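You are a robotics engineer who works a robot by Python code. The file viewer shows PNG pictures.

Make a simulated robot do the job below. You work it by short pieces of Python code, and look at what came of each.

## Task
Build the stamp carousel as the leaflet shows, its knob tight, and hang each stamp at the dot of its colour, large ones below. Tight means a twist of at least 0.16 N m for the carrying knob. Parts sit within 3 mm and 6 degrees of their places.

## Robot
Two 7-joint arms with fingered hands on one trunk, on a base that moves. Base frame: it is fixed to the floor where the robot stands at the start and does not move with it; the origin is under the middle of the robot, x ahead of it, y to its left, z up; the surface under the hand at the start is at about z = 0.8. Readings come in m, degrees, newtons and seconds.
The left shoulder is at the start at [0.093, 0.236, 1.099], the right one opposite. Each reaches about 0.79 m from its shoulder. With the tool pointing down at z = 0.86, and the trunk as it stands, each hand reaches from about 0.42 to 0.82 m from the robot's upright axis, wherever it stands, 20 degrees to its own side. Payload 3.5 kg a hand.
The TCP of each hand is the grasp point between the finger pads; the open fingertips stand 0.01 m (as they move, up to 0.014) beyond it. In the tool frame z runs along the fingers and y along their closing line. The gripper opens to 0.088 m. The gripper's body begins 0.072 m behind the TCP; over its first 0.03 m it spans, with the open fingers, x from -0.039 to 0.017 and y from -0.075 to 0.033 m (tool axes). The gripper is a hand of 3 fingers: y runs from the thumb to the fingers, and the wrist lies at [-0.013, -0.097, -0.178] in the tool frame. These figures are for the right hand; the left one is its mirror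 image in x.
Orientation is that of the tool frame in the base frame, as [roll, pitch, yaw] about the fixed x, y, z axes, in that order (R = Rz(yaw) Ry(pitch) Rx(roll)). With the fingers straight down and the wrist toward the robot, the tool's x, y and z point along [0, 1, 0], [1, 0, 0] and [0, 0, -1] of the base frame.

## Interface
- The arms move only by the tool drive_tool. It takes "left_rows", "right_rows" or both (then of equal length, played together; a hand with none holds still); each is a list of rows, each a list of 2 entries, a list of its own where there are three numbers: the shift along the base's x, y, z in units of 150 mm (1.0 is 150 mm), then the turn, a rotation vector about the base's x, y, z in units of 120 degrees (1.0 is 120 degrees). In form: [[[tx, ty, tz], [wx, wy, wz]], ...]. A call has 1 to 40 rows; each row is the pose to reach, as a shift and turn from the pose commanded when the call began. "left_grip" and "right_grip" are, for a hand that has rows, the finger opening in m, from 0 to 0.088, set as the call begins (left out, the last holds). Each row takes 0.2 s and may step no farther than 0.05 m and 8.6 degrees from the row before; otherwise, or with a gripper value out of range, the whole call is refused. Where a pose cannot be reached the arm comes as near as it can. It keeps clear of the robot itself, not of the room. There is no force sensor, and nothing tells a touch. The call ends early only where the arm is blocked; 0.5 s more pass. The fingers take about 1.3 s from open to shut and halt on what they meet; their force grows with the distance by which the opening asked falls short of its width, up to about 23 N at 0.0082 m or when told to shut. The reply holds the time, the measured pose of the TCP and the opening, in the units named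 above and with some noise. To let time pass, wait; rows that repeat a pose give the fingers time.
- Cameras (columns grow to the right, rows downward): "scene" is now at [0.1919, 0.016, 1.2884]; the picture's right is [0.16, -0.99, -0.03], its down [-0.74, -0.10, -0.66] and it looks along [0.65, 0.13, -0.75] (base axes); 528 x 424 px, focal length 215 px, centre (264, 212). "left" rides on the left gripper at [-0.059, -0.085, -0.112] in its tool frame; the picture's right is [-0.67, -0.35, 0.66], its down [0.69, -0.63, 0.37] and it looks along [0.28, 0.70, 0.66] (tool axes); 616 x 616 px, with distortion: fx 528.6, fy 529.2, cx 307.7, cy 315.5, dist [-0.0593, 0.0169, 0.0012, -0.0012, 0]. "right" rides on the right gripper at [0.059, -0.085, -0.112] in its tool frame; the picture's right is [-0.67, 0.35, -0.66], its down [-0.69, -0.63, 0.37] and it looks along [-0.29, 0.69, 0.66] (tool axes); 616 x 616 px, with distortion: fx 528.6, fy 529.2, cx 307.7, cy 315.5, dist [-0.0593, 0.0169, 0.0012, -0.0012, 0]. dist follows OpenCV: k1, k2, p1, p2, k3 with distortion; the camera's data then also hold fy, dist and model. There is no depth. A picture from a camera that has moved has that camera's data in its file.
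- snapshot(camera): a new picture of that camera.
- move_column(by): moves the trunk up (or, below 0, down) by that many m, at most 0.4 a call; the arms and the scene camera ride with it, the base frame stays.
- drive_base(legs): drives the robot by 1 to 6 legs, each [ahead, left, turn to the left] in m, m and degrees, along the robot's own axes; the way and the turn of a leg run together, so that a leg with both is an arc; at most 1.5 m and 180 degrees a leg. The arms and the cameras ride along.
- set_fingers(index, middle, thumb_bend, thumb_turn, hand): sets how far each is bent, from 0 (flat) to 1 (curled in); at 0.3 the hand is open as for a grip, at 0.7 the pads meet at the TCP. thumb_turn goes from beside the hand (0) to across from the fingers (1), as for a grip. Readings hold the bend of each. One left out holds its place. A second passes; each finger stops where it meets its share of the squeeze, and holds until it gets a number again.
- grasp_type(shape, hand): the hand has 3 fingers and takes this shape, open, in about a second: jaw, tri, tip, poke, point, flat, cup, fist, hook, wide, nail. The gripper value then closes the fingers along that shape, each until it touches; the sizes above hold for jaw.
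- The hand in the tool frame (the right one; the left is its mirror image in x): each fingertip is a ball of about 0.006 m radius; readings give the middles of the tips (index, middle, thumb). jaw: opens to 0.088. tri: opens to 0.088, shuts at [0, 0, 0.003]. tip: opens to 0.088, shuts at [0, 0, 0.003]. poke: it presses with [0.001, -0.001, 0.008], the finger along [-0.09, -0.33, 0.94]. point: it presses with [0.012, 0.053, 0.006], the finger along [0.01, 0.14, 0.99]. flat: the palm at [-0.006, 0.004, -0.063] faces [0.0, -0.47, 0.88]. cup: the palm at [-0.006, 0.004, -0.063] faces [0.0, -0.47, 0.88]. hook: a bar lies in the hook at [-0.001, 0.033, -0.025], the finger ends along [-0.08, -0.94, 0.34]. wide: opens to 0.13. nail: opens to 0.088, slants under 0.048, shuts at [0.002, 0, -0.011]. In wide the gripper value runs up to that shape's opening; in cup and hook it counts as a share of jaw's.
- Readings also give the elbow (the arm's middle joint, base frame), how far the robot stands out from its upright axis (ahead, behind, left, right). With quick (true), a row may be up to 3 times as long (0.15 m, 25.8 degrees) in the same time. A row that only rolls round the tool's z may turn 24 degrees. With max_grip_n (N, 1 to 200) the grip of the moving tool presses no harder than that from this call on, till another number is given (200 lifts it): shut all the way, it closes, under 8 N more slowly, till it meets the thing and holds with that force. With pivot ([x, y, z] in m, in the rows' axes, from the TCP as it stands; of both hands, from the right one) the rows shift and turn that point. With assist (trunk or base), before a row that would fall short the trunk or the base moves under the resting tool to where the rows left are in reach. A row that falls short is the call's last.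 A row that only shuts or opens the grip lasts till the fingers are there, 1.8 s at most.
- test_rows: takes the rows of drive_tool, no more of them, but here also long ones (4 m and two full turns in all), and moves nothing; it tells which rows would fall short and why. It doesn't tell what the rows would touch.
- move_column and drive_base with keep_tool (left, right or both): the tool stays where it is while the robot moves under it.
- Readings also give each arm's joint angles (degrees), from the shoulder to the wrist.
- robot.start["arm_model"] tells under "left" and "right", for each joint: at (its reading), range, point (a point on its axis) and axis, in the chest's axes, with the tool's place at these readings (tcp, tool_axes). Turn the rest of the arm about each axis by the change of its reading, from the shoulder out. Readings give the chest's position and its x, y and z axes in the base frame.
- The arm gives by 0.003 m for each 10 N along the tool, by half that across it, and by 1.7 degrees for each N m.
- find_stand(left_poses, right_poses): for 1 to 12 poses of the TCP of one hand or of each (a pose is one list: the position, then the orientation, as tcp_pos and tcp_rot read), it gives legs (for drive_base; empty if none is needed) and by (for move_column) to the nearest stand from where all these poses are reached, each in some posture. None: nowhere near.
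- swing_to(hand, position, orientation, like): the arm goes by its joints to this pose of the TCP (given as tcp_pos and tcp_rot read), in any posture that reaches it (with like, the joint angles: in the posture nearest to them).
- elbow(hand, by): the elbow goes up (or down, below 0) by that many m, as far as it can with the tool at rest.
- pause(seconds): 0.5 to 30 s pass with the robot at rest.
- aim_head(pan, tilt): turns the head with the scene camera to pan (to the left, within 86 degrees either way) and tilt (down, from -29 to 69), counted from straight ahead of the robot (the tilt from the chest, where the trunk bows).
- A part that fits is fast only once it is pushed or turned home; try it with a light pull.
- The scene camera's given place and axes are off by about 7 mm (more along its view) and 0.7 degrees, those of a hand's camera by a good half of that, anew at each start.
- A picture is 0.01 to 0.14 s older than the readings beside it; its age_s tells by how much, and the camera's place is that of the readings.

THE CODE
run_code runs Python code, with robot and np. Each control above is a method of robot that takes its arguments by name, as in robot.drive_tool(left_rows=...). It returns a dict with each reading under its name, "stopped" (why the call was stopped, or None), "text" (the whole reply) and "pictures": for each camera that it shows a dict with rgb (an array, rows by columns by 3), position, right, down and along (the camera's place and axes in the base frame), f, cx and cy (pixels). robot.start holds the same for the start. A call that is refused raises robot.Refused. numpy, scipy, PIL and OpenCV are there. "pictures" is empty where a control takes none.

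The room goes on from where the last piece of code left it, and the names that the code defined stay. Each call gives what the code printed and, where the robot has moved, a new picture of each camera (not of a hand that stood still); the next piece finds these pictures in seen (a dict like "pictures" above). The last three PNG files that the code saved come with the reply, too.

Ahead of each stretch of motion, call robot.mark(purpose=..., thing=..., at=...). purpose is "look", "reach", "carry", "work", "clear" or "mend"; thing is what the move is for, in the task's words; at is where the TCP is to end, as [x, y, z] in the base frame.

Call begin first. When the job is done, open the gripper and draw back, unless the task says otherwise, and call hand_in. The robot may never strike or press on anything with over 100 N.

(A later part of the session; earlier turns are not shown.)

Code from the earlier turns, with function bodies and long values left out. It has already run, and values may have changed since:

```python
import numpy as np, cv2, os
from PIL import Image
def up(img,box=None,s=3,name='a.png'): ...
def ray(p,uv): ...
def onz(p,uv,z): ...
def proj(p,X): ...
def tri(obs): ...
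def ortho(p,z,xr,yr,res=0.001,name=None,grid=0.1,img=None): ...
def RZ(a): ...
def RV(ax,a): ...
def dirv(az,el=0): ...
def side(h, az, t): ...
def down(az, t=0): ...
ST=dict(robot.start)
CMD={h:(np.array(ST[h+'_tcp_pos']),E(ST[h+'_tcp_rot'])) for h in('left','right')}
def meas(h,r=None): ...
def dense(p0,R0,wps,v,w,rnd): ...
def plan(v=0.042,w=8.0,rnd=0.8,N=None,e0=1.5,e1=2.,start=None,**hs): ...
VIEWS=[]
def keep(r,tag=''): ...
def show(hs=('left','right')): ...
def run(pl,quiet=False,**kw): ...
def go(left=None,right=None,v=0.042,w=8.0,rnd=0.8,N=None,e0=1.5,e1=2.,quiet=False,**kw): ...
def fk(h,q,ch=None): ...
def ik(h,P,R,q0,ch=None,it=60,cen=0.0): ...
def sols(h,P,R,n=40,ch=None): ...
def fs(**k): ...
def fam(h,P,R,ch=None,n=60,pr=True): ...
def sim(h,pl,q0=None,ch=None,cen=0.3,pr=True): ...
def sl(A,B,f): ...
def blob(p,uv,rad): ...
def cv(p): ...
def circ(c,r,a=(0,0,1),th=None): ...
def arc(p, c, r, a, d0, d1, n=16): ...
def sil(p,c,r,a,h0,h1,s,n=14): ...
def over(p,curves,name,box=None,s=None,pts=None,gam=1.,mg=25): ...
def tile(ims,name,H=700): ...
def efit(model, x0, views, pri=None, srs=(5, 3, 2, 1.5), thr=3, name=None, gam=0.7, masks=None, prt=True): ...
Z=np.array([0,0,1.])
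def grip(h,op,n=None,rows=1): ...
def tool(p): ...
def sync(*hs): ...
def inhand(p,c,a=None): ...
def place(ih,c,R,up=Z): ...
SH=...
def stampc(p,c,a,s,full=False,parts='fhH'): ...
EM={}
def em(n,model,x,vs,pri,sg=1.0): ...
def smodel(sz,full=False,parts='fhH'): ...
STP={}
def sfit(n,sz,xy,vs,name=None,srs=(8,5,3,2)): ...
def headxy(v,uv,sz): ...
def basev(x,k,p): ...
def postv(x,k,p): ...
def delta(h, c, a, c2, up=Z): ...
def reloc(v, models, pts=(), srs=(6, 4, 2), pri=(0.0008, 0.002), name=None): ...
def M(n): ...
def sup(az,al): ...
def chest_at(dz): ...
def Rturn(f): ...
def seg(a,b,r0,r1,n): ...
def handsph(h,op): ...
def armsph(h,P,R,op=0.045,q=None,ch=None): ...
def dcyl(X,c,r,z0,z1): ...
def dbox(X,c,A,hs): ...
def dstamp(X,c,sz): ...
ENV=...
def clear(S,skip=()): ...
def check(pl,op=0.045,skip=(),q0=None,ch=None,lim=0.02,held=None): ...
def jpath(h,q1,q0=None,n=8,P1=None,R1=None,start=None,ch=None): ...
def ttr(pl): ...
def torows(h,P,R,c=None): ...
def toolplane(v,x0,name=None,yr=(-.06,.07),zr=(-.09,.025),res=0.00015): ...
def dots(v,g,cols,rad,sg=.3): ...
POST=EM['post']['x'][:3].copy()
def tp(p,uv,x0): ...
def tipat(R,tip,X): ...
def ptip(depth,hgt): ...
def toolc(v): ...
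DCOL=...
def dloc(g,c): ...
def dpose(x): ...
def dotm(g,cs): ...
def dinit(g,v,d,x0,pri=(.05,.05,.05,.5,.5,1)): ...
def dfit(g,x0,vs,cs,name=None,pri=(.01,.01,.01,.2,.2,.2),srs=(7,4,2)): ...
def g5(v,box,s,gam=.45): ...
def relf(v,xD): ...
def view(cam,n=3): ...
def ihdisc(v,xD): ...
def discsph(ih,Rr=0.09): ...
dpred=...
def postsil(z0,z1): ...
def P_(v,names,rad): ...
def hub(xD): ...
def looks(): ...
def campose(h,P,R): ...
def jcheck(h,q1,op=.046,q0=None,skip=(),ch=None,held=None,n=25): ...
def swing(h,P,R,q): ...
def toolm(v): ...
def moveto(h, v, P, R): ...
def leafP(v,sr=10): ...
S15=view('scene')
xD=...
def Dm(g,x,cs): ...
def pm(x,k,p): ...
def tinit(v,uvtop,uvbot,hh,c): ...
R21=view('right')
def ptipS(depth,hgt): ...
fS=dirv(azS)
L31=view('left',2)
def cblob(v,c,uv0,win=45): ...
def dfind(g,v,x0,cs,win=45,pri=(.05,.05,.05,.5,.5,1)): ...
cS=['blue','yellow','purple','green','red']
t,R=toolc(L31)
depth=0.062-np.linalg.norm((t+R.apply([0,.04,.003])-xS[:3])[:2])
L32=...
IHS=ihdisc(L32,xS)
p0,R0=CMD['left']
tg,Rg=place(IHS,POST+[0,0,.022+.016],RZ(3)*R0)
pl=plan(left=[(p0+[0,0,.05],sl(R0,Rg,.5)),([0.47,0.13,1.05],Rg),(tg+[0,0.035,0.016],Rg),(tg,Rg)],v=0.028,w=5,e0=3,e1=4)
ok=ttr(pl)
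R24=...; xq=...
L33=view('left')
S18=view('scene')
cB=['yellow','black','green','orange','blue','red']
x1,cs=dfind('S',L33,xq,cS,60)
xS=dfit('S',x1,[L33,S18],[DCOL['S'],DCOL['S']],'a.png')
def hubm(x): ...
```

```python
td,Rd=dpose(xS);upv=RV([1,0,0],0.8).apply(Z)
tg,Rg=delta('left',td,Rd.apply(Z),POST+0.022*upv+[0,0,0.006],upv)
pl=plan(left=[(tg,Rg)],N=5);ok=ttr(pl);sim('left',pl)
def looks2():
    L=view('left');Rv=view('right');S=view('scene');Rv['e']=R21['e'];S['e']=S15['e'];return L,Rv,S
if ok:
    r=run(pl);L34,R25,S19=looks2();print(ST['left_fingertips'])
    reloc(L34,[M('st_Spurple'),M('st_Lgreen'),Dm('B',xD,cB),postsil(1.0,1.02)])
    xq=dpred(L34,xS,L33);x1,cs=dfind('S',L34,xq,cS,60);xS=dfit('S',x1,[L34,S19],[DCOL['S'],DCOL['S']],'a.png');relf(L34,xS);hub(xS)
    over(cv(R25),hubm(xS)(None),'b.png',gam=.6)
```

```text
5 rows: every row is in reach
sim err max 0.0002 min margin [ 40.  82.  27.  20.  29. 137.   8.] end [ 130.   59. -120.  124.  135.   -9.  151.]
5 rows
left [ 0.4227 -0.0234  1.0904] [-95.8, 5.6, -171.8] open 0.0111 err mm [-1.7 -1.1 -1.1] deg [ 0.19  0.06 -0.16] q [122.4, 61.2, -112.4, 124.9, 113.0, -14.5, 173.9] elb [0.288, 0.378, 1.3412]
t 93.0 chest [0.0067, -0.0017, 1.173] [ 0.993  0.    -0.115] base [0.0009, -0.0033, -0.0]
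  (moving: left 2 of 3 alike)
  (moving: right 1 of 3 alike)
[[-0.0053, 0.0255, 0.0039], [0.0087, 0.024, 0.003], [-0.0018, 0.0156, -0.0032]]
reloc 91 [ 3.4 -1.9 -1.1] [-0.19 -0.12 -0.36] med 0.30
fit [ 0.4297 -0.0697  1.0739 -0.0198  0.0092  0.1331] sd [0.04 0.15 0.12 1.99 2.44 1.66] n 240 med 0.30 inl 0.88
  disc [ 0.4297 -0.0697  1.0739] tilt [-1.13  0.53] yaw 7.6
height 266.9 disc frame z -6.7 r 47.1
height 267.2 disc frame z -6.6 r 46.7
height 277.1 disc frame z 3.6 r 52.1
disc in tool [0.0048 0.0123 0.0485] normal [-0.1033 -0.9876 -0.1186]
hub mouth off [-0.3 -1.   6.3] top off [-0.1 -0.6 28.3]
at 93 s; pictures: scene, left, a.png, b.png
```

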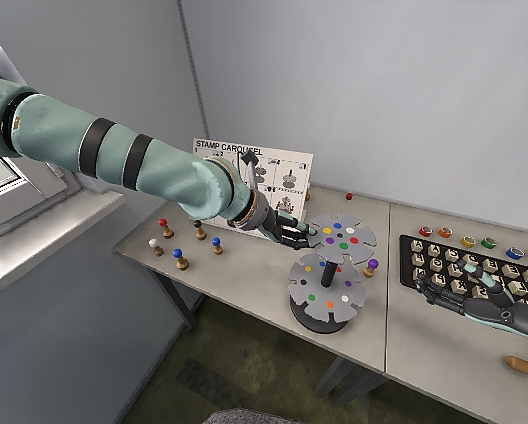

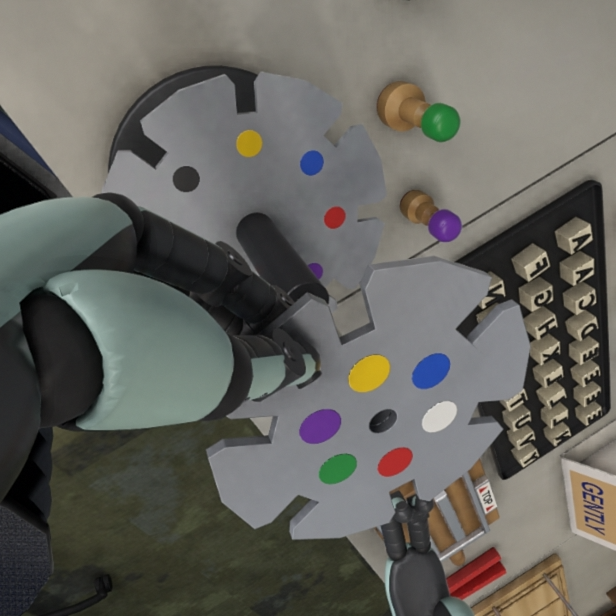

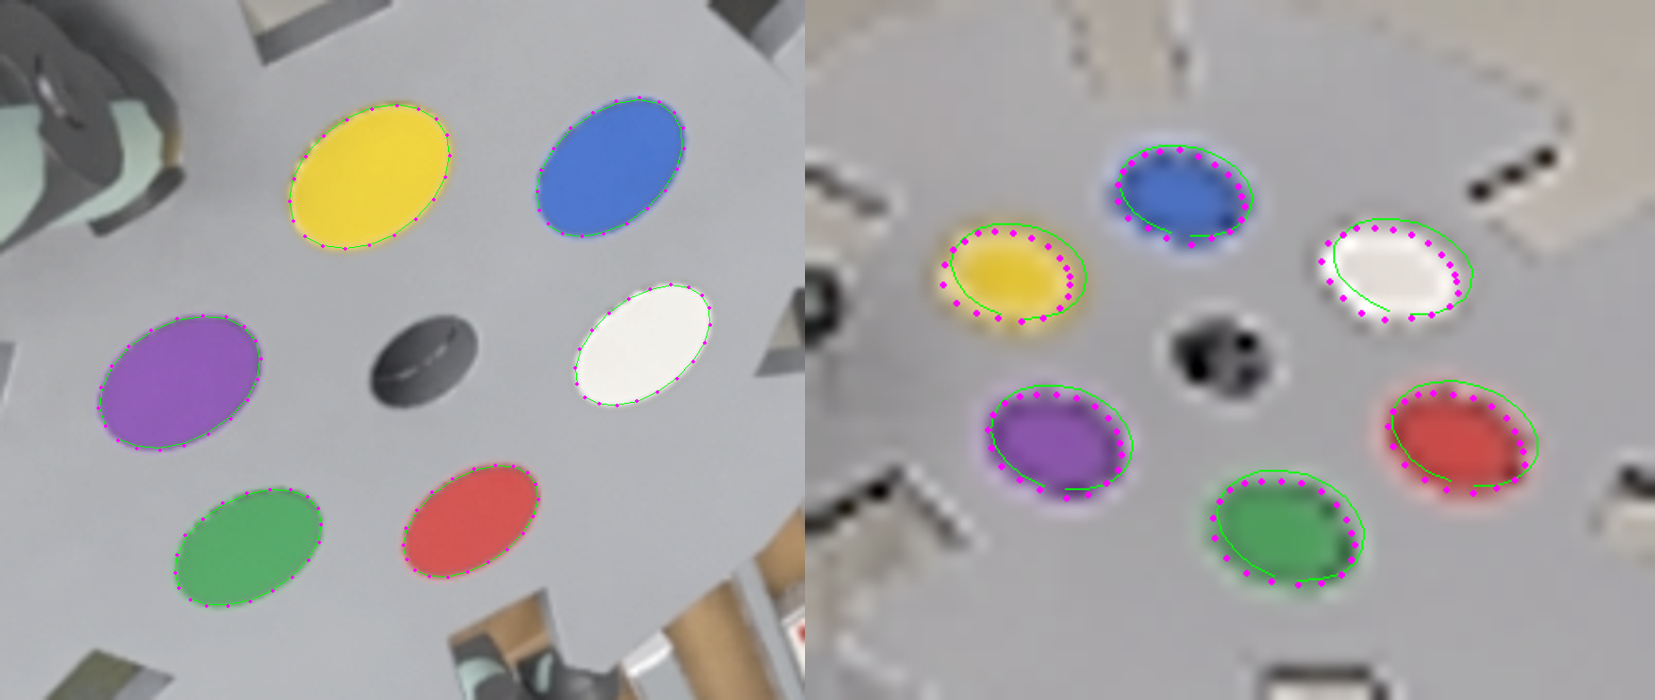

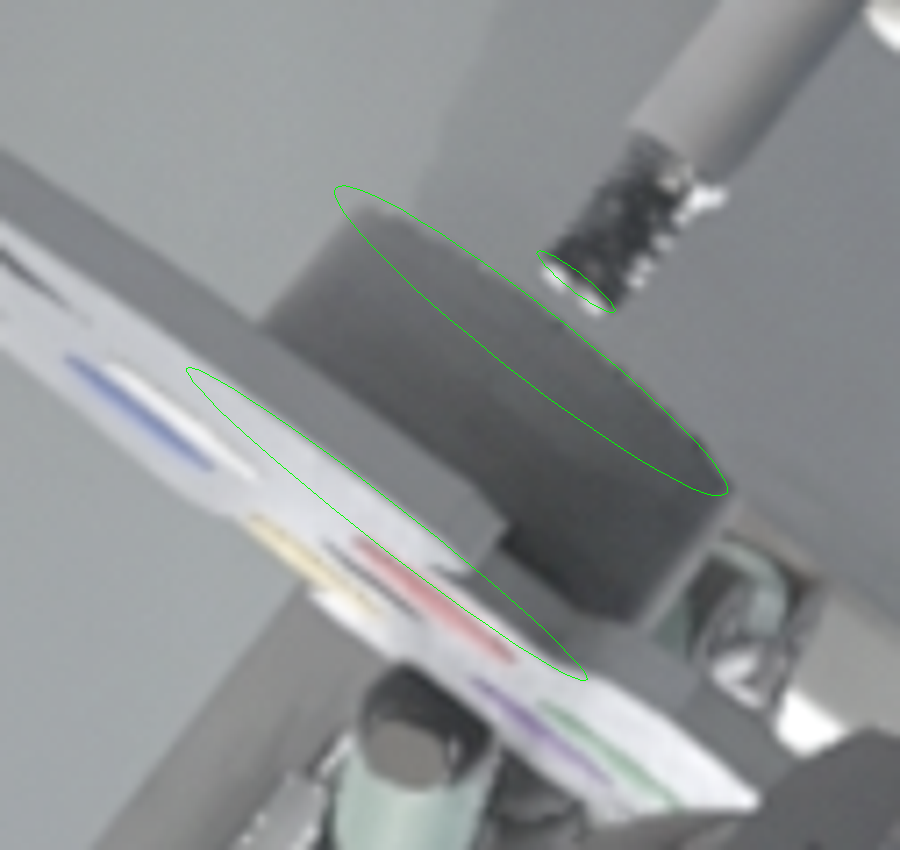

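```python
L34,R25,S19=looks2()
reloc(R25,[M('st_Lgreen'),postsil(.995,1.028)],leafP(R25),pri=(.002,.003))
reloc(S19,[M('st_Lblue') if 'st_Lblue' in EM else (lambda p:stampc(p,STP['Lblue'],Z,SH['L'])),M('st_Sblue'),M('base')],leafP(S19),pri=(.001,.002))
xD=dfit('B',xD,[R25,S19],[['red','purple','blue','yellow'],['yellow','black','green','orange','white']],srs=(5,3,2))
reloc(L34,[M('st_Spurple'),M('st_Lgreen'),Dm('B',xD,['yellow','black','blue','red'])],pri=(.0015,.003),srs=(8,6,4,2),name='c.png')
def dhm(x,k,p):
    td,Rd=dpose(x);a=Rd.apply(Z)
    if p['cam']=='right': return [sil(p,td,x[6],a,-.021,-.011,s,12) for s in(1,-1)]+[arc(p,td-.0218*a,x[6]-.0005,a,-60,60)]
    return dotm('S',DCOL['S'])(x,k,p)
x7=efit(dhm,[*xS,.0195],[cv(L34),cv(R25),cv(S19)],pri=[.01]*3+[.2]*3+[.002],name='a.png');xS=x7[:6];hub(xS);print(np.degrees(xS[3:]))
```

```text
(moving: left 2 of 3 alike)
  (moving: right 2 of 3 alike)
reloc 95 [ 1.6 -2.9 -1.2] [-0.07 -0.03 -0.04] med 0.18
reloc 96 [ 0.  -0.1  0. ] [-0.   -0.03  0.01] med 0.16
fit [ 0.4297 -0.0695  0.9011  0.005   0.0045  0.9   ] sd [0.11 0.21 0.19 2.46 3.88 2.16] n 179 med 0.17 inl 0.97
  disc [ 0.4297 -0.0695  0.9011] tilt [0.28 0.26] yaw 51.6
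reloc 94 [ 1.4 -0.6 -0.5] [ 0.04  0.06 -0.02] med 0.19
fit [ 0.4282 -0.0688  1.0737 -0.0152  0.0002  0.1326  0.0192] sd [0.04 0.09 0.07 1.9  2.26 1.84 0.11] n 277 med 0.22 inl 0.96
hub mouth off [-1.6 -0.   6.1] top off [-1.6  0.3 28.1]
[-0.8735  0.0094  7.5952]
at 93 s; pictures: c.png, a.png
```

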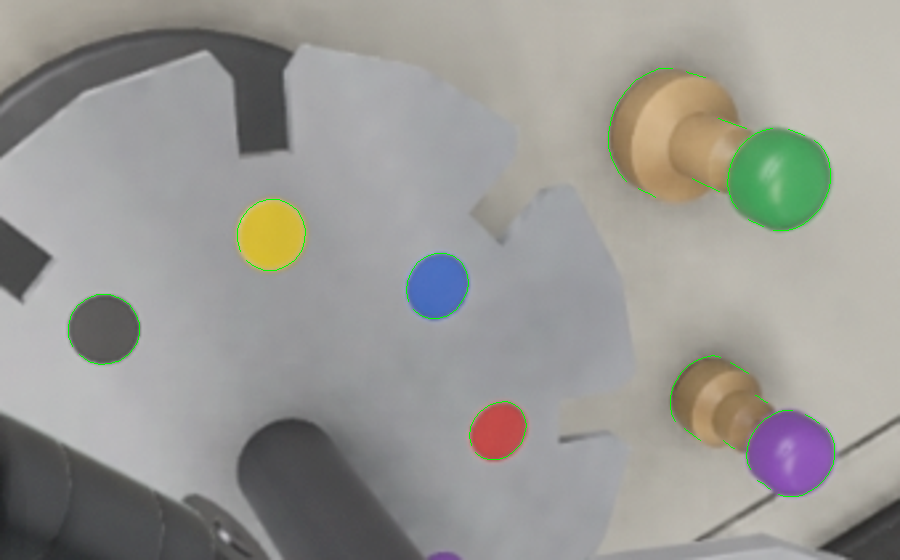

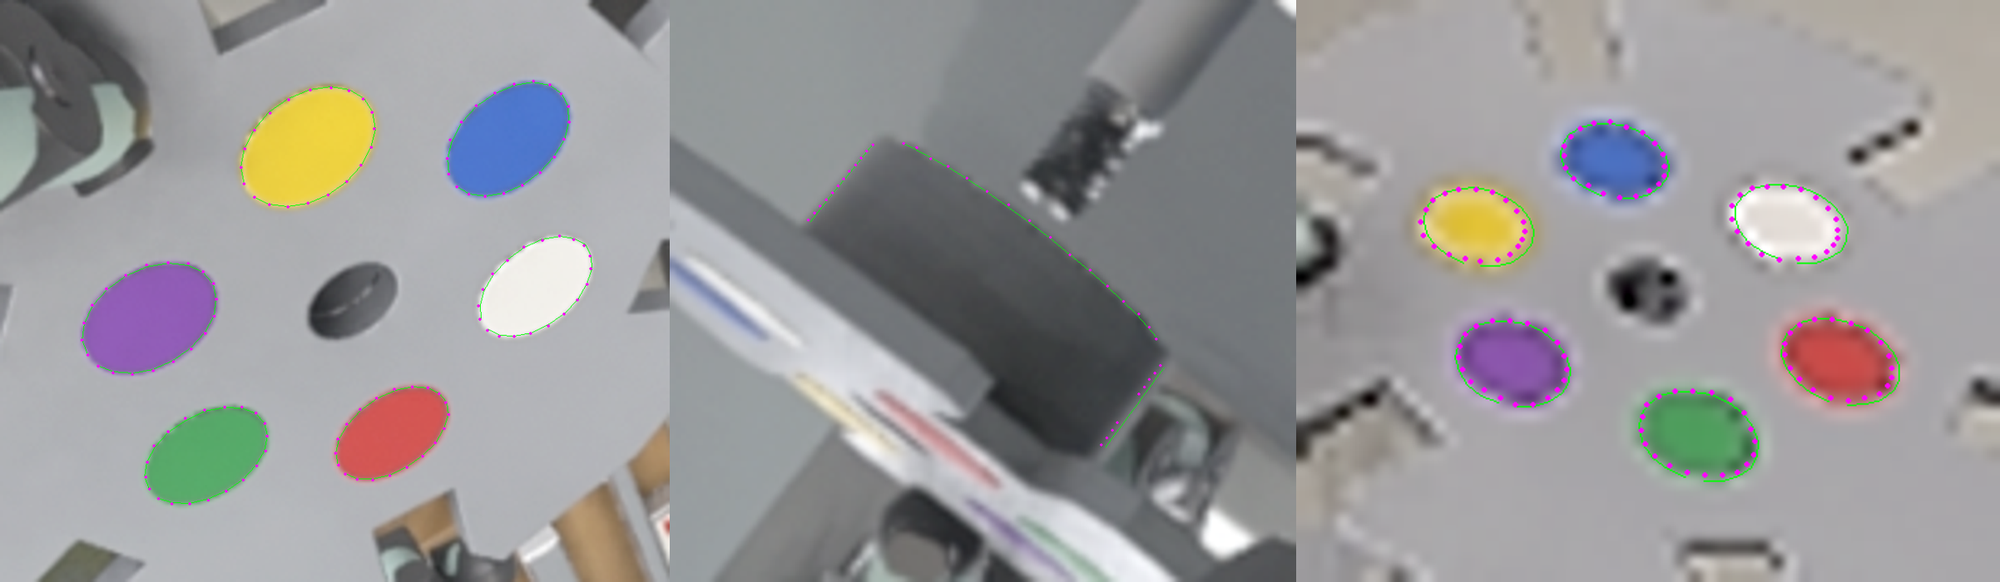

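```python
td,Rd=dpose(xS);upv=RV([1,0,0],1.0).apply(Z)
tg,Rg=delta('left',td,Rd.apply(Z),POST+0.022*upv+[0,0,0.003],upv)
pl=plan(left=[(tg,Rg,0.6),(tg-[0,0,0.025],Rg)],v=0.006,rnd=0.3,e0=1,e1=1);ok=ttr(pl)
if ok:
    r=run(pl);L35,R26,S20=looks2();L35['e']=L34['e'];print(ST['left_fingertips'],ST['left_bend'])
    xq=dpred(L35,xS,L34);x1,cs=dfind('S',L35,xq,cS,60);xS=dfit('S',x1,[L35,S20],[DCOL['S'],DCOL['S']],'a.png');relf(L35,xS);hub(xS)
```

```text
6 rows: every row is in reach
6 rows
left [ 0.4276 -0.0231  1.0659] [-97.6, 6.1, -172.0] open 0.0109 err mm [1.7 0.5 1.1] deg [ 0.16 -0.16 -0.18] q [128.1, 56.1, -122.1, 124.2, 117.6, -6.6, 166.2] elb [0.2901, 0.3518, 1.3569]
t 94.5 chest [0.007, 0.0006, 1.1688] [ 0.993  0.    -0.118] base [0.0009, -0.0033, -0.0]
  (moving: left 2 of 3 alike)
  (moving: right 1 of 3 alike)
[[-0.0056, 0.0251, 0.0049], [0.0087, 0.024, 0.003], [-0.0016, 0.0164, -0.0039]] [0.53, 0.54, 0.7, 1.0]
fit [ 0.4276 -0.0655  1.0569 -0.1874 -0.0638  0.1082] sd [0.04 0.12 0.1  2.22 2.59 1.84] n 240 med 0.21 inl 1.00
  disc [ 0.4276 -0.0655  1.0569] tilt [-10.74  -3.65] yaw 6.2
height 241.3 disc frame z -8.1 r 45.9
height 241.2 disc frame z -7.5 r 46.2
height 250.6 disc frame z 2.6 r 50.5
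disc in tool [0.0045 0.0024 0.0443] normal [-0.067 -0.945 -0.32 ]
hub mouth off [ -0.8  -0.5 -10.3] top off [-2.2  3.6 11.3]
at 95 s; pictures: scene, left, a.png
```

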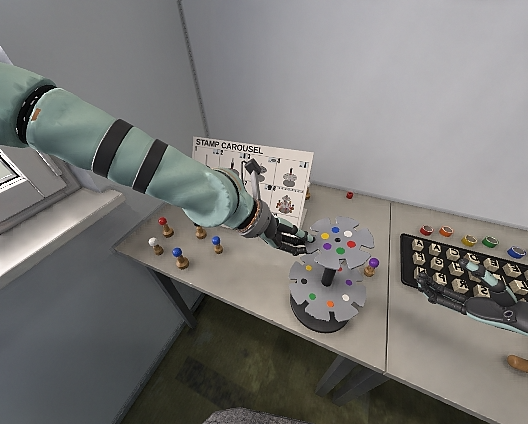

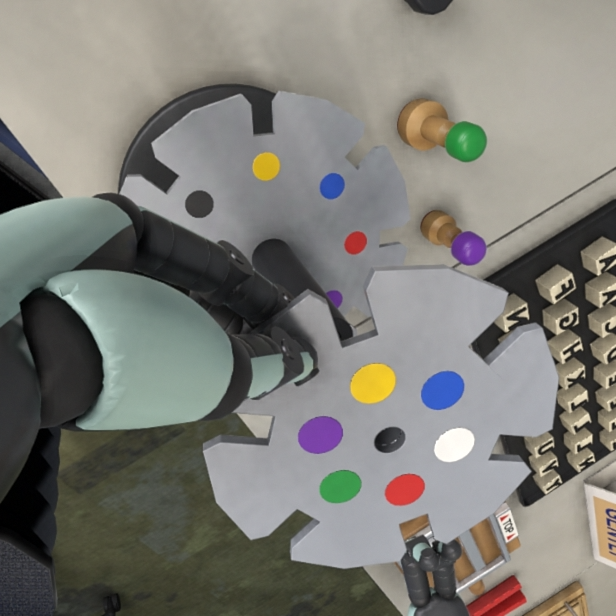

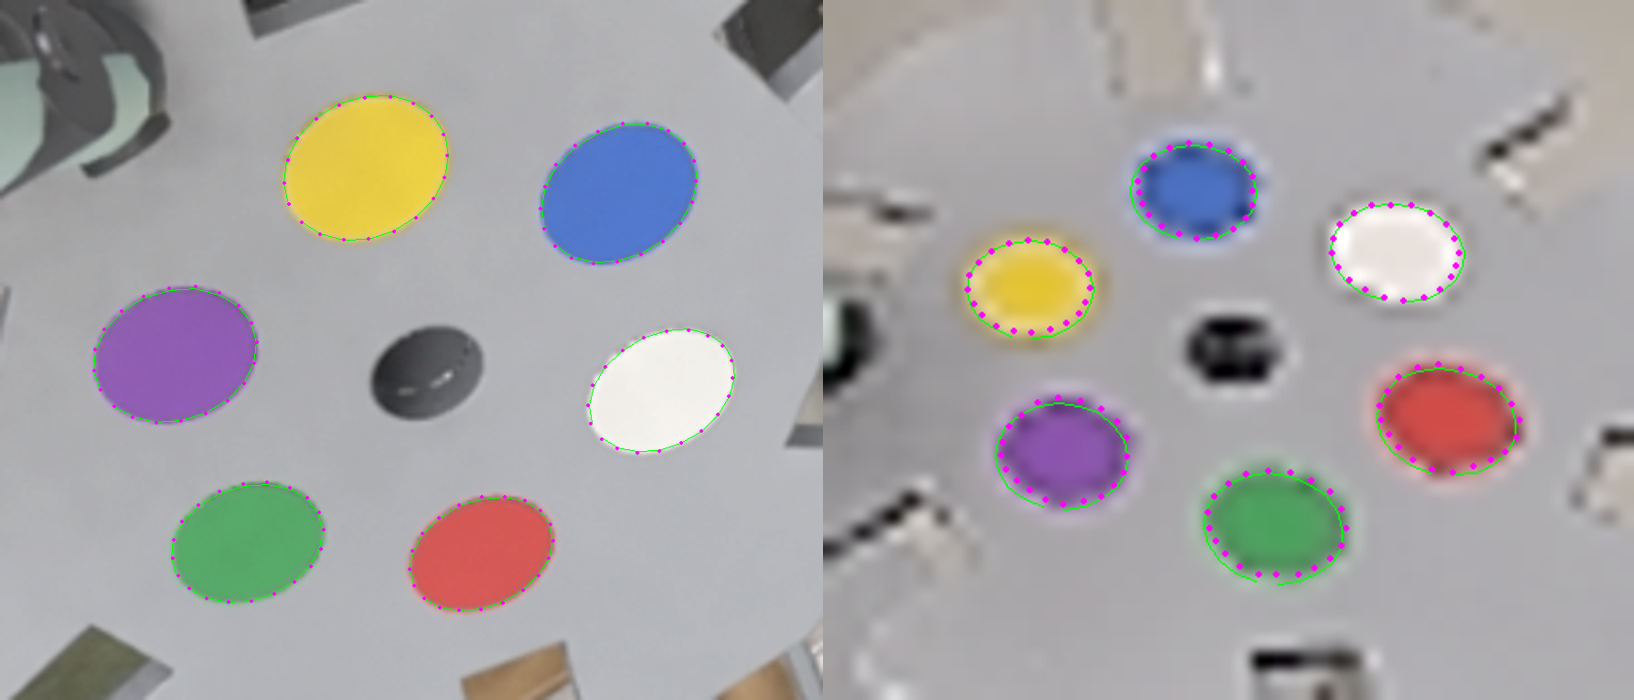

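```python
r=robot.set_fingers(thumb_bend=0.42,hand='left');keep(r);print(ST['left_fingertips'],ST['left_bend'])
L36,R27,S21=looks2();L36['e']=L34['e']
x1,cs=dfind('S',L36,xS,cS,70);print(cs);xS=dfit('S',x1,[L36,S21],[cs,DCOL['S']],'a.png');relf(L36,xS);hub(xS)
Image.fromarray(R27['rgb']).crop((80,220,400,560)).resize((960,1020),Image.BICUBIC).save('b.png')
```

```text
[[-0.0054, 0.0257, 0.0031], [0.0091, 0.0252, 0.0029], [0.0053, -0.0234, 0.005]] [0.53, 0.53, 0.66, 1.0]
  (moving: left 2 of 3 alike)
  (moving: right 2 of 3 alike)
['blue', 'yellow', 'purple', 'green', 'red']
fit [ 0.4274 -0.0842  1.0347  0.0524 -0.0014  0.1091] sd [0.1  0.27 0.24 3.71 6.38 4.06] n 144 med 0.78 inl 0.44
  disc [ 0.4275 -0.0842  1.0347] tilt [ 3.   -0.08] yaw 6.3
height 240.3 disc frame z 1.8 r 61.5
height 239.3 disc frame z 0.9 r 59.3
height 287.4 disc frame z 49.3 r 53.4
disc in tool [0.0117 0.0212 0.062 ] normal [-0.0971 -0.9922 -0.078 ]
hub mouth off [ -2.3 -14.  -32.9] top off [ -2.3 -15.1 -10.9]
at 96 s; pictures: scene, left, a.png, b.png
```

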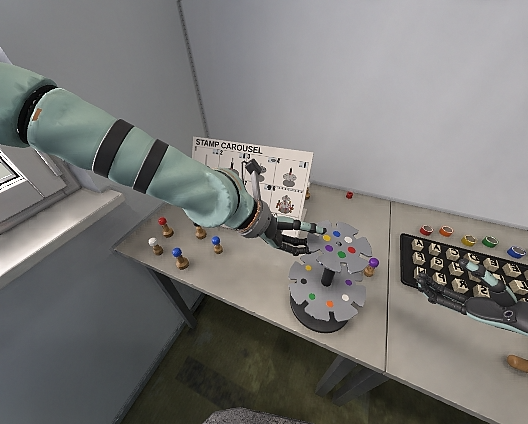

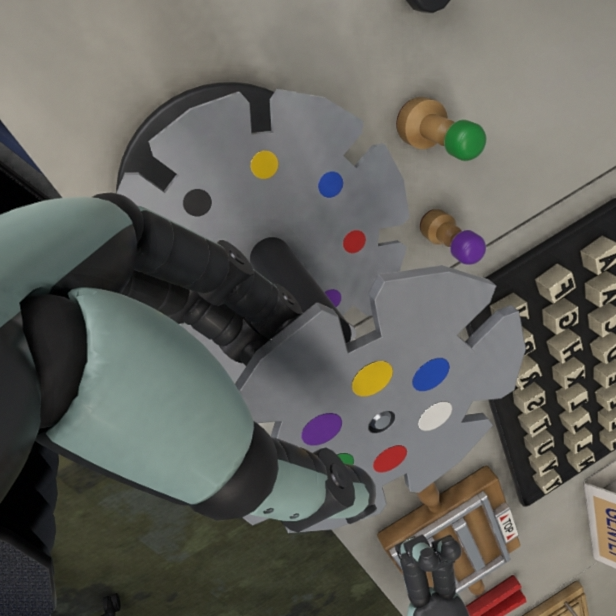

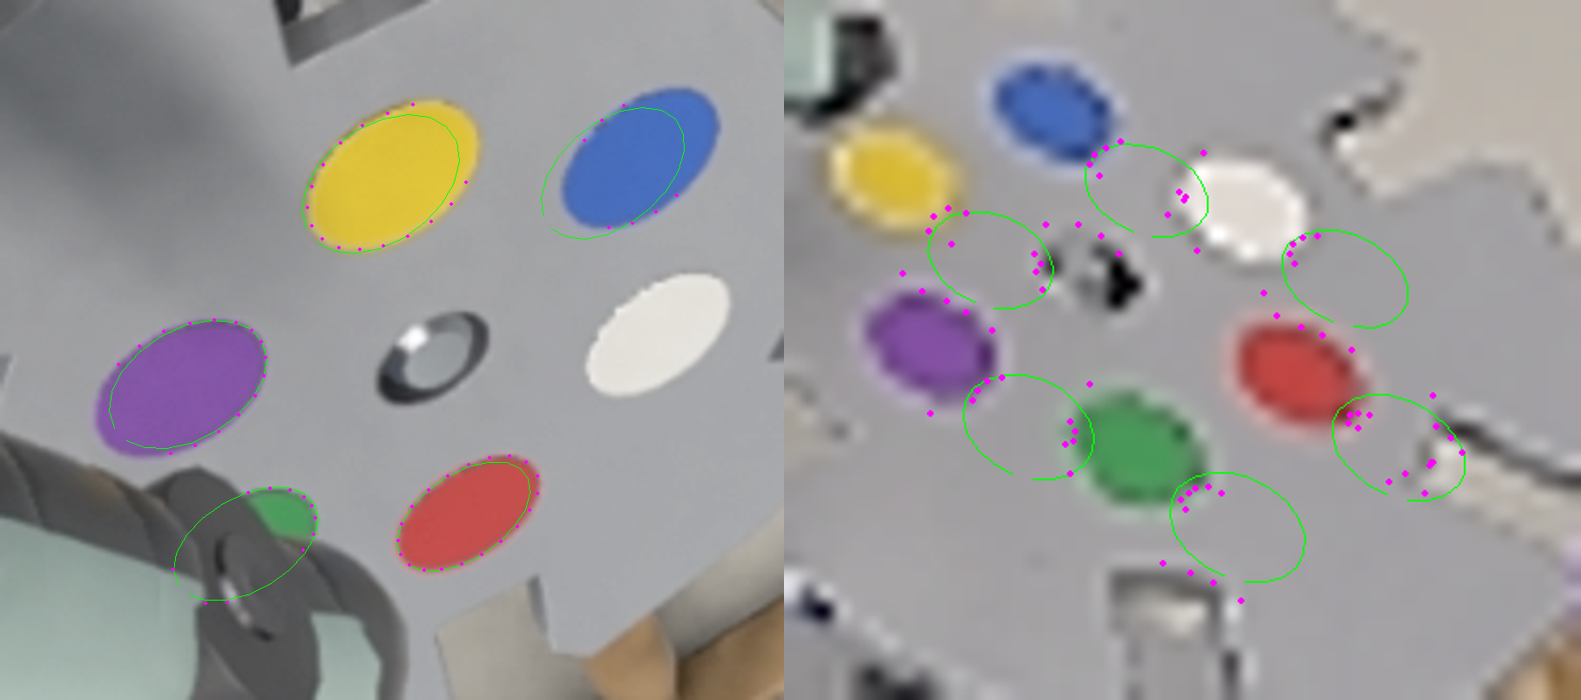

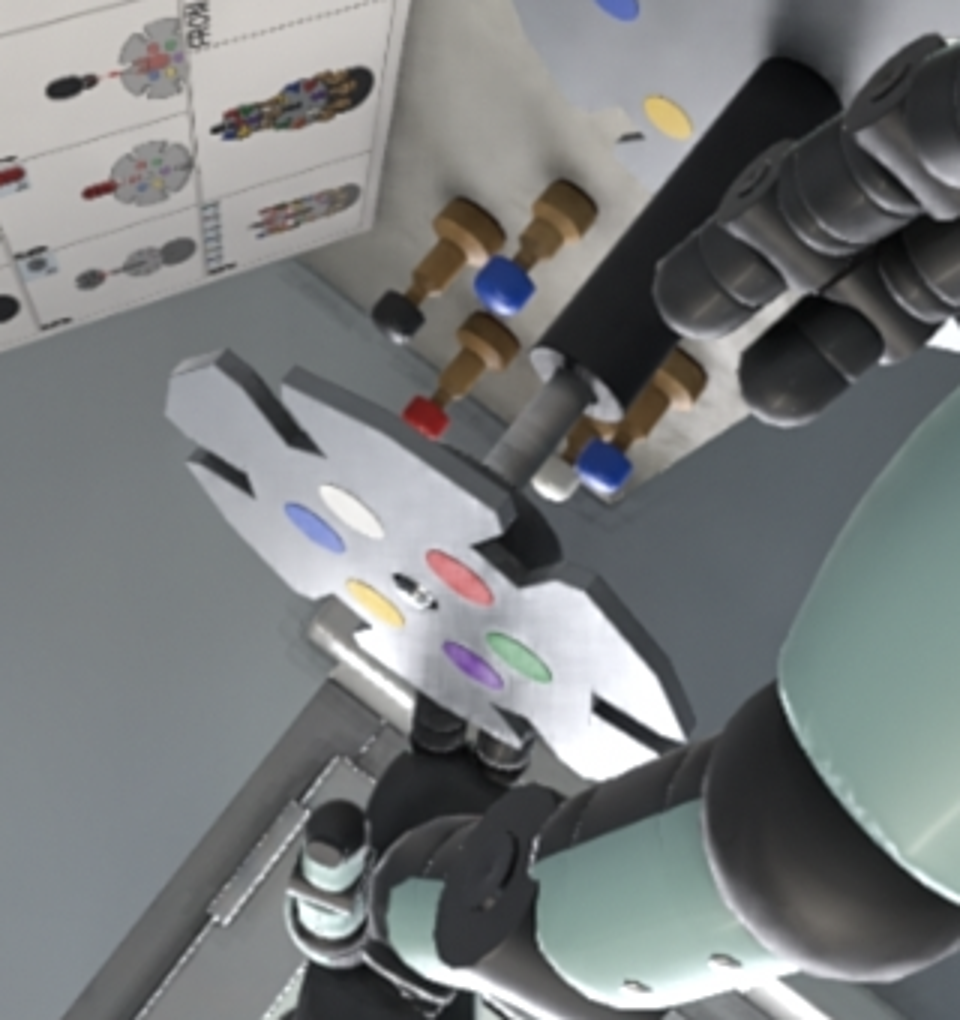

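```python
import inspect
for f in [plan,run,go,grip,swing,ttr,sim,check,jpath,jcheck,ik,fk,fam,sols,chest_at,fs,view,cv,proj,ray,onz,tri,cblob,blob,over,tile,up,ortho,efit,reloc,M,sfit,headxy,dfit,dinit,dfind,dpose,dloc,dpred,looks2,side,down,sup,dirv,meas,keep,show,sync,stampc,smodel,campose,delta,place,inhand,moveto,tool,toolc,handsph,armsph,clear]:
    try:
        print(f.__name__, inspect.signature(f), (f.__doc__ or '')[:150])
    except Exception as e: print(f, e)
show()
print(list(VIEWS.keys()))
```

```text
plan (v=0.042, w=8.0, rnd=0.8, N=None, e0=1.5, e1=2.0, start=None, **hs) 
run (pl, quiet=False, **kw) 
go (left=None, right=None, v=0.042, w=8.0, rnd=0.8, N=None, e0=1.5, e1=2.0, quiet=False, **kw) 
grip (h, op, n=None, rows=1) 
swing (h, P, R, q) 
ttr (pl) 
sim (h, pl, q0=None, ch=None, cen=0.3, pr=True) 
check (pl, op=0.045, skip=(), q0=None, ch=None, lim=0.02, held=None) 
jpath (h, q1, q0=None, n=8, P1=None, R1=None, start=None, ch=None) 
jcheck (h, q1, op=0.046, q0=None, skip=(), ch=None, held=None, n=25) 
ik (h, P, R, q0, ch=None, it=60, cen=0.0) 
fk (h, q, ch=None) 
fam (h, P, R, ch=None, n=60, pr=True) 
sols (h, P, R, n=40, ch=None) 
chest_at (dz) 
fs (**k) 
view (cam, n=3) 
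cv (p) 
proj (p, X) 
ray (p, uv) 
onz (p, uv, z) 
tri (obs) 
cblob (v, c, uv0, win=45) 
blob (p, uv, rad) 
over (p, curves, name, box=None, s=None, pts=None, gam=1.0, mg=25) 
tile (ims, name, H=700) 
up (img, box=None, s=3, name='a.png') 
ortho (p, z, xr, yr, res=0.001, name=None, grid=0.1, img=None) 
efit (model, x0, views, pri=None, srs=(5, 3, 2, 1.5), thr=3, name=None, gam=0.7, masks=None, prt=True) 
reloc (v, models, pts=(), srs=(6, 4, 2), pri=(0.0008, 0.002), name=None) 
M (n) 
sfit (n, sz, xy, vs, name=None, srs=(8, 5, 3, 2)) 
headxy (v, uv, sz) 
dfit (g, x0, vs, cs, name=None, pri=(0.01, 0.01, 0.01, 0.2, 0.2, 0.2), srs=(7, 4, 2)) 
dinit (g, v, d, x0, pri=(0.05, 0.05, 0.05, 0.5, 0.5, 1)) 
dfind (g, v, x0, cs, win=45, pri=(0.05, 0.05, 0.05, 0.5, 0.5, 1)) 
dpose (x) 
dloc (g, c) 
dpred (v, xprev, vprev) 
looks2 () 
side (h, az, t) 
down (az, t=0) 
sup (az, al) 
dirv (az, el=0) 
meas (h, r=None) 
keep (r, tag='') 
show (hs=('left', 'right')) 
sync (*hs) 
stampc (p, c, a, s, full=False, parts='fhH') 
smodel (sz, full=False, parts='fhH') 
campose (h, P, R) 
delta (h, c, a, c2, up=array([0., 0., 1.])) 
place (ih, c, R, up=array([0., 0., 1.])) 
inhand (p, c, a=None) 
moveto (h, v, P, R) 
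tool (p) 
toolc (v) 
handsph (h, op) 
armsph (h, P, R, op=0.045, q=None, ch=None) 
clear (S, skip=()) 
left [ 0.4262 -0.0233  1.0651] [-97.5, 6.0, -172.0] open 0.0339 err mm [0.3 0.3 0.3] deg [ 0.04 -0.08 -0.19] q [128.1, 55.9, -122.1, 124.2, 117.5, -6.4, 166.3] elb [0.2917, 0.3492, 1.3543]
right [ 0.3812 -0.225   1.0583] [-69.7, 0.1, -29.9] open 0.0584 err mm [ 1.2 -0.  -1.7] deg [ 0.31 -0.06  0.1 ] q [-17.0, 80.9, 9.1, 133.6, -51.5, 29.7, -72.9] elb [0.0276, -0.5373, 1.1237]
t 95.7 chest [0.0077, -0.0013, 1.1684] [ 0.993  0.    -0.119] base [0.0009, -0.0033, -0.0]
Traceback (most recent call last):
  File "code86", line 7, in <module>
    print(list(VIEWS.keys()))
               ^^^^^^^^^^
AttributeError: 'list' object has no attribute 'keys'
at 96 s; pictures: none, as the robot has not moved
```

```python
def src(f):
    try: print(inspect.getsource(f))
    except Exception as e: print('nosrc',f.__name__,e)
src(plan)
print(len(VIEWS))
print([(i,v.get('cam'),v.get('name')) for i,v in enumerate(VIEWS)][:5])
print(VIEWS[-1].keys())
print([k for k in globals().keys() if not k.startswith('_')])
```

```text
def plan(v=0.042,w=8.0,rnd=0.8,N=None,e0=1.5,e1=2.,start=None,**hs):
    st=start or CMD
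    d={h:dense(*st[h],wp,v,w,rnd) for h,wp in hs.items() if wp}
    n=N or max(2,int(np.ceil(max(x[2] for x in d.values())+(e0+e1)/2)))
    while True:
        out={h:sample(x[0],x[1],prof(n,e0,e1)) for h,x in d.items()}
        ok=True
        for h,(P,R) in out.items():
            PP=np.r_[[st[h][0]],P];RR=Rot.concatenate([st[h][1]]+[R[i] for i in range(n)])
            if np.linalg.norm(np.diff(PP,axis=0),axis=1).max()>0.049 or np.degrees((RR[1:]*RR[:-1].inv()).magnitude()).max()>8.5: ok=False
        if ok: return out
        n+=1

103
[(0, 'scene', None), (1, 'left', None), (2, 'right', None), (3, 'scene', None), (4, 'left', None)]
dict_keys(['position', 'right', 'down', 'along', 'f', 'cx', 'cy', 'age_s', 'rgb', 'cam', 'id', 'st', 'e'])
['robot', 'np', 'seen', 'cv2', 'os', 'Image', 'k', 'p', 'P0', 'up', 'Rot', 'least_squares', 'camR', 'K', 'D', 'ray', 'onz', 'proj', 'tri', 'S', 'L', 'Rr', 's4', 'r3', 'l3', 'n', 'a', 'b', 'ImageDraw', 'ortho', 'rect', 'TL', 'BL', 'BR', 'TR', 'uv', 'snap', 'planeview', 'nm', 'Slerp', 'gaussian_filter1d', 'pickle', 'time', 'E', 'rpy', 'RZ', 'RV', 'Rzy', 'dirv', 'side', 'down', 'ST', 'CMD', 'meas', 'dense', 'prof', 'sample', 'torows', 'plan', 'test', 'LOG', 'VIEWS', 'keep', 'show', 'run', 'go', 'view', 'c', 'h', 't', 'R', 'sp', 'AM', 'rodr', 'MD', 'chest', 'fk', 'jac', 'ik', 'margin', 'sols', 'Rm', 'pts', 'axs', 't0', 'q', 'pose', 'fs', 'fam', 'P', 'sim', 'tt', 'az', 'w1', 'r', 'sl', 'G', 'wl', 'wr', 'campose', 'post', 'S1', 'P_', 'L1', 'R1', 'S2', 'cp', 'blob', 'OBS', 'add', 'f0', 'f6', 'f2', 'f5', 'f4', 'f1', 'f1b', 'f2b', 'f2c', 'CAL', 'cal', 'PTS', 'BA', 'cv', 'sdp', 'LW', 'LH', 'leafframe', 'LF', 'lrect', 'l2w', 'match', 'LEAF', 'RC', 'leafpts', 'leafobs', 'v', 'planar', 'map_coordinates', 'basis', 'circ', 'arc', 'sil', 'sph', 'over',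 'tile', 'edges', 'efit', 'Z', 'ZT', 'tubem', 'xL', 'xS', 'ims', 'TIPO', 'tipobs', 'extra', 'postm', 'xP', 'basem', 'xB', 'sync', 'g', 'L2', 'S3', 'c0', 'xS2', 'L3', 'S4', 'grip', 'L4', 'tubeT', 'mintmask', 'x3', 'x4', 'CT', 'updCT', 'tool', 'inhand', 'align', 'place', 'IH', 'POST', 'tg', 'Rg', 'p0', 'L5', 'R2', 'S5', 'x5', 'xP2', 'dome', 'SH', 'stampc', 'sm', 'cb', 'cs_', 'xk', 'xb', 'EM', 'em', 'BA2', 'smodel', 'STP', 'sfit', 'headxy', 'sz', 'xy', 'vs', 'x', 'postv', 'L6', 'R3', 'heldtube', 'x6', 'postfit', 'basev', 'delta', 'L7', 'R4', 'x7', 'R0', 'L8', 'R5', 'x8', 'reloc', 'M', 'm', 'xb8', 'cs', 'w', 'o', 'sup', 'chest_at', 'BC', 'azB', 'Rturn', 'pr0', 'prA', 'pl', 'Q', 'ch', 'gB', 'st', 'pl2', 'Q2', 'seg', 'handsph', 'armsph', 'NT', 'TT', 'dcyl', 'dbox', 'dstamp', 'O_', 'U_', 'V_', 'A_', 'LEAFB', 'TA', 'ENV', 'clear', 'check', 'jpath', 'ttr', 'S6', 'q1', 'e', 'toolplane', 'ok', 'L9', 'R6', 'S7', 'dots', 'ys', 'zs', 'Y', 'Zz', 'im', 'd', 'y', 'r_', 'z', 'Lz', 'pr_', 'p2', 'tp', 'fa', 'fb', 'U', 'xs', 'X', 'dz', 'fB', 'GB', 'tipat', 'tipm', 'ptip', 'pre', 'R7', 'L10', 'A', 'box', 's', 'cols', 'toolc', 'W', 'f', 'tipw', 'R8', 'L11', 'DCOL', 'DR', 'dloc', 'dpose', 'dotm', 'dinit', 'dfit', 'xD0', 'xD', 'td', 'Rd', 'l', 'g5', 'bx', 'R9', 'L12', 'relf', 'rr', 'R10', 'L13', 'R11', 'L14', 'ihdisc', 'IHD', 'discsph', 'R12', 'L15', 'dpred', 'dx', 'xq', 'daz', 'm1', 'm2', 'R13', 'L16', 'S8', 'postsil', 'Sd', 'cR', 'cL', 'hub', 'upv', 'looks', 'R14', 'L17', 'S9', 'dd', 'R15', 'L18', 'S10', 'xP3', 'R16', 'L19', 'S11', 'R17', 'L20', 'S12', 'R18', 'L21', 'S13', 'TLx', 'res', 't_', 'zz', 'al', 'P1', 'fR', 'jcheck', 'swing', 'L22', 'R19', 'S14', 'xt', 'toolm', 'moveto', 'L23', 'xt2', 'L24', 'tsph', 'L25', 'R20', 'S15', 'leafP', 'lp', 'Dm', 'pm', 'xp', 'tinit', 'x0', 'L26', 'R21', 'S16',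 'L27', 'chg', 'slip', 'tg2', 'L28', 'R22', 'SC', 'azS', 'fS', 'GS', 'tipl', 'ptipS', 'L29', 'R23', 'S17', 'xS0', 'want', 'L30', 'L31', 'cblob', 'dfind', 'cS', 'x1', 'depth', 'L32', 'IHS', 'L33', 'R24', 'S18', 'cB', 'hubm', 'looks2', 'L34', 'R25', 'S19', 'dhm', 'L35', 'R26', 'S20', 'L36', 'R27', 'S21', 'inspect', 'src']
at 96 s; pictures: none, as the robot has not moved
```

```python
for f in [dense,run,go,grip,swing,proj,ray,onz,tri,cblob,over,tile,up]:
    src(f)
L37,R28,S22=looks2()
tile([Image.fromarray(v['rgb']) for v in (L37,R28,S22)],'a.png')
```

```text
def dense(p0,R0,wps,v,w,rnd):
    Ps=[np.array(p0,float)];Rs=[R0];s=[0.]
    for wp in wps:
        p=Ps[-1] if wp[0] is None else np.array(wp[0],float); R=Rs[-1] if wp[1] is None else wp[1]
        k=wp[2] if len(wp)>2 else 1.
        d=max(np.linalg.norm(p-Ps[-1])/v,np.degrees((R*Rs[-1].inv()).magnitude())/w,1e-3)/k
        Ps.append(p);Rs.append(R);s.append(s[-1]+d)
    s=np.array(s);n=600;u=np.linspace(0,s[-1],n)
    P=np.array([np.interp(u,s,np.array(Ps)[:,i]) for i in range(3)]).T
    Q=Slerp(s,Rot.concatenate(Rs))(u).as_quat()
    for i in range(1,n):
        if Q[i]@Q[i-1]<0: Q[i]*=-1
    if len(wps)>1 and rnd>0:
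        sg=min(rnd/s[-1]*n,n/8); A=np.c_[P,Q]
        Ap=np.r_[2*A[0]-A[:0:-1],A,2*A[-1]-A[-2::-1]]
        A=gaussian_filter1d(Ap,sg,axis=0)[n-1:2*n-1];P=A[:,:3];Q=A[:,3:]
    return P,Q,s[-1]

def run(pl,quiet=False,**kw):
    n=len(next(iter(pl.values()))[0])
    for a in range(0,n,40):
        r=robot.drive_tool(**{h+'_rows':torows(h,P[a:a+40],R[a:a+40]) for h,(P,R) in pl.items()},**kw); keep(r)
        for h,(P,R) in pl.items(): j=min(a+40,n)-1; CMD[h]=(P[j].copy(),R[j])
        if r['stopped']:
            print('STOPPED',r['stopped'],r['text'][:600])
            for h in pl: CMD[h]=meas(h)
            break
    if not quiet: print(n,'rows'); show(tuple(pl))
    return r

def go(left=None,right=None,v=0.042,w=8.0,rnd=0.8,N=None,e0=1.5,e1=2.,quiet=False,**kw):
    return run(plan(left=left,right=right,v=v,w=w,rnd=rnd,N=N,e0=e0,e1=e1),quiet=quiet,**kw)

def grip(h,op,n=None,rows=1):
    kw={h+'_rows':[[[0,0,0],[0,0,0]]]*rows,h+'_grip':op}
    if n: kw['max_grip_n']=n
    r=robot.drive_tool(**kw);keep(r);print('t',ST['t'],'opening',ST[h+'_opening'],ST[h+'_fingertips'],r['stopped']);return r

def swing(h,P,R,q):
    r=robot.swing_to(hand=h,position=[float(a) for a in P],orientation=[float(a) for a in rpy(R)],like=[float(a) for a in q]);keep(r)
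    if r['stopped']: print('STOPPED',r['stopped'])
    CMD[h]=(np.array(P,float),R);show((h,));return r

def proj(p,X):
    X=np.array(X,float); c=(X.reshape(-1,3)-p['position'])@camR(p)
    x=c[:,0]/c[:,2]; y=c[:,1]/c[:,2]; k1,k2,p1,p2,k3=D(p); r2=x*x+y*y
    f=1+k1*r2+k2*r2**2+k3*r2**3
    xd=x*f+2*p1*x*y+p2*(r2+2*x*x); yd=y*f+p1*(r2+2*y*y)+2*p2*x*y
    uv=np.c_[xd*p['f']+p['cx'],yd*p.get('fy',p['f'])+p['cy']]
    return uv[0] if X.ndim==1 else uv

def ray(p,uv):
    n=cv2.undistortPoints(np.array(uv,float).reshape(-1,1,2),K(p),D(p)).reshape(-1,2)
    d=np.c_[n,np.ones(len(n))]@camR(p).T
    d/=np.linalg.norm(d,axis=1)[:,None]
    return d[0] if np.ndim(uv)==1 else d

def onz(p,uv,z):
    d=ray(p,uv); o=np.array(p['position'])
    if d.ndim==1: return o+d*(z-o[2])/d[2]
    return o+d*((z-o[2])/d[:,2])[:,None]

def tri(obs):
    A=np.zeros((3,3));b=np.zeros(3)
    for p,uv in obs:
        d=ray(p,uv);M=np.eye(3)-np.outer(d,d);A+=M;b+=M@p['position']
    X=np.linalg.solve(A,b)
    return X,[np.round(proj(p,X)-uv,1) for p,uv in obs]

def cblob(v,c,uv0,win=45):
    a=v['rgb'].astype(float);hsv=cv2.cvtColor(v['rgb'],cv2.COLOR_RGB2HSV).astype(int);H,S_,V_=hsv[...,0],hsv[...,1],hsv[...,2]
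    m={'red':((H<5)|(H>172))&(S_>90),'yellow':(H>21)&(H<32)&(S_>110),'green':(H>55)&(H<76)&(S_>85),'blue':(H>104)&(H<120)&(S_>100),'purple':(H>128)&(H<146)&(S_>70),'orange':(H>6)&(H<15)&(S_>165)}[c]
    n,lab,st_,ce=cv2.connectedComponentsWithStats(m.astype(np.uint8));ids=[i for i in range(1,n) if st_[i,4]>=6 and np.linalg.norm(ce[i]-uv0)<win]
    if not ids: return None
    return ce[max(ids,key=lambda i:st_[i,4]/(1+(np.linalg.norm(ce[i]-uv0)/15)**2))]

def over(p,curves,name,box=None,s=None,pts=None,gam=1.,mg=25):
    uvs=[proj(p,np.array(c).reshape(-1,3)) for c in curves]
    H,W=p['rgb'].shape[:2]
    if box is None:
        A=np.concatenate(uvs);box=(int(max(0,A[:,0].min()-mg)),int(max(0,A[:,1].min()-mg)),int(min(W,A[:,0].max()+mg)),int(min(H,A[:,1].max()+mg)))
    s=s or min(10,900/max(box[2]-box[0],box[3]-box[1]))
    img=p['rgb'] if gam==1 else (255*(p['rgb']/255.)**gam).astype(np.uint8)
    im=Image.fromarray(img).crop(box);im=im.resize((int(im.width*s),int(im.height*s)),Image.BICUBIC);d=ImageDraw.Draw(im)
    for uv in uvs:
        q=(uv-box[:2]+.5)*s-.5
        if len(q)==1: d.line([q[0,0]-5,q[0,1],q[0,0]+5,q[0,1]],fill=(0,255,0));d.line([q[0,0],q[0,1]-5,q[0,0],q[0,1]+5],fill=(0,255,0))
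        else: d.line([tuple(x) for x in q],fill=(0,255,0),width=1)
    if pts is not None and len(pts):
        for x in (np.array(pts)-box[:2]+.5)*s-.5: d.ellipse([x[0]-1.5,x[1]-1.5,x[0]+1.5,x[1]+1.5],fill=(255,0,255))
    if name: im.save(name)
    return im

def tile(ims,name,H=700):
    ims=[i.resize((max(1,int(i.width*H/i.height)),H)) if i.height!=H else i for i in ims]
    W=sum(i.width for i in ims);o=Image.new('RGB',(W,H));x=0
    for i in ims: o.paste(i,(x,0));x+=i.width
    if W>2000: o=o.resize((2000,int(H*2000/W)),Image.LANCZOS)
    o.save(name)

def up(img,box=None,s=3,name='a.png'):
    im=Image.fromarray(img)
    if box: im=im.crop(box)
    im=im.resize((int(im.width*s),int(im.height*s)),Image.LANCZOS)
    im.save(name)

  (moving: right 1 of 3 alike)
at 96 s; pictures: a.png
```

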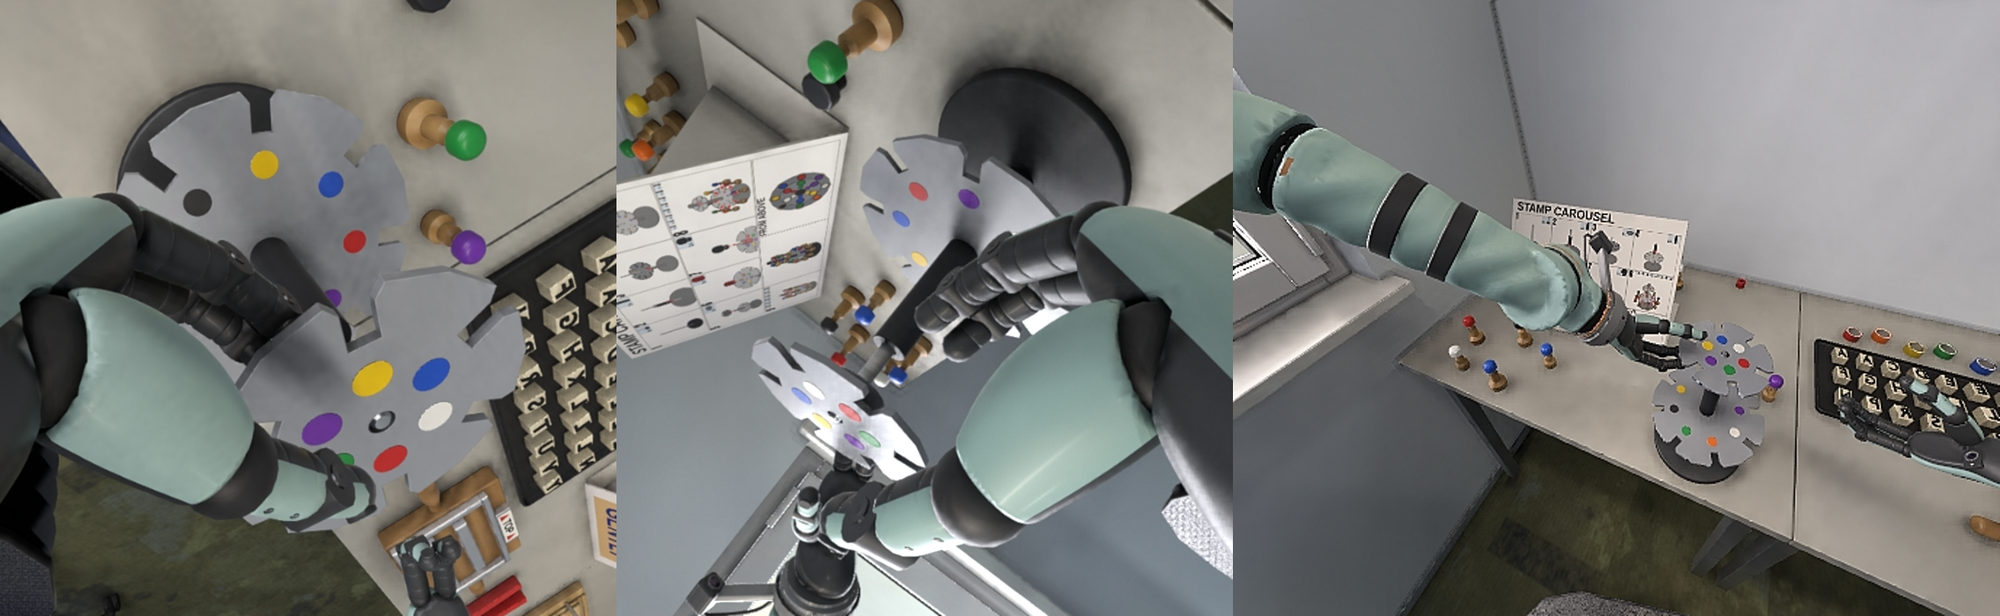

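```python
xS=np.array([POST[0],POST[1],1.047,0,0,np.radians(6)])
x,cs_=dfind('S',L37,xS,['blue','yellow','purple','red'],win=25,pri=(.004,.004,.005,.2,.2,.5));print(x,cs_)
xS=dfit('S',x,[L37,R28],[['blue','yellow','purple','red','white'],['blue','yellow','purple','red','green','white']],name='a.png',pri=(.003,.003,.004,.2,.2,.2))
print(ST['left_fingertips'])
```

```text
[ 0.4289 -0.0716  1.0447  0.1041 -0.02    0.1093] ['blue', 'yellow', 'purple', 'red']
fit [ 0.4286 -0.0731  1.0436  0.0965 -0.0227  0.1104] sd [0.04 0.06 0.04 1.48 1.83 1.63] n 220 med 0.27 inl 0.95
  disc [ 0.4286 -0.0731  1.0436] tilt [ 5.53 -1.3 ] yaw 6.3
[[-0.0054, 0.0257, 0.0031], [0.0091, 0.0252, 0.0029], [0.0053, -0.0234, 0.005]]
at 96 s; pictures: a.png
```

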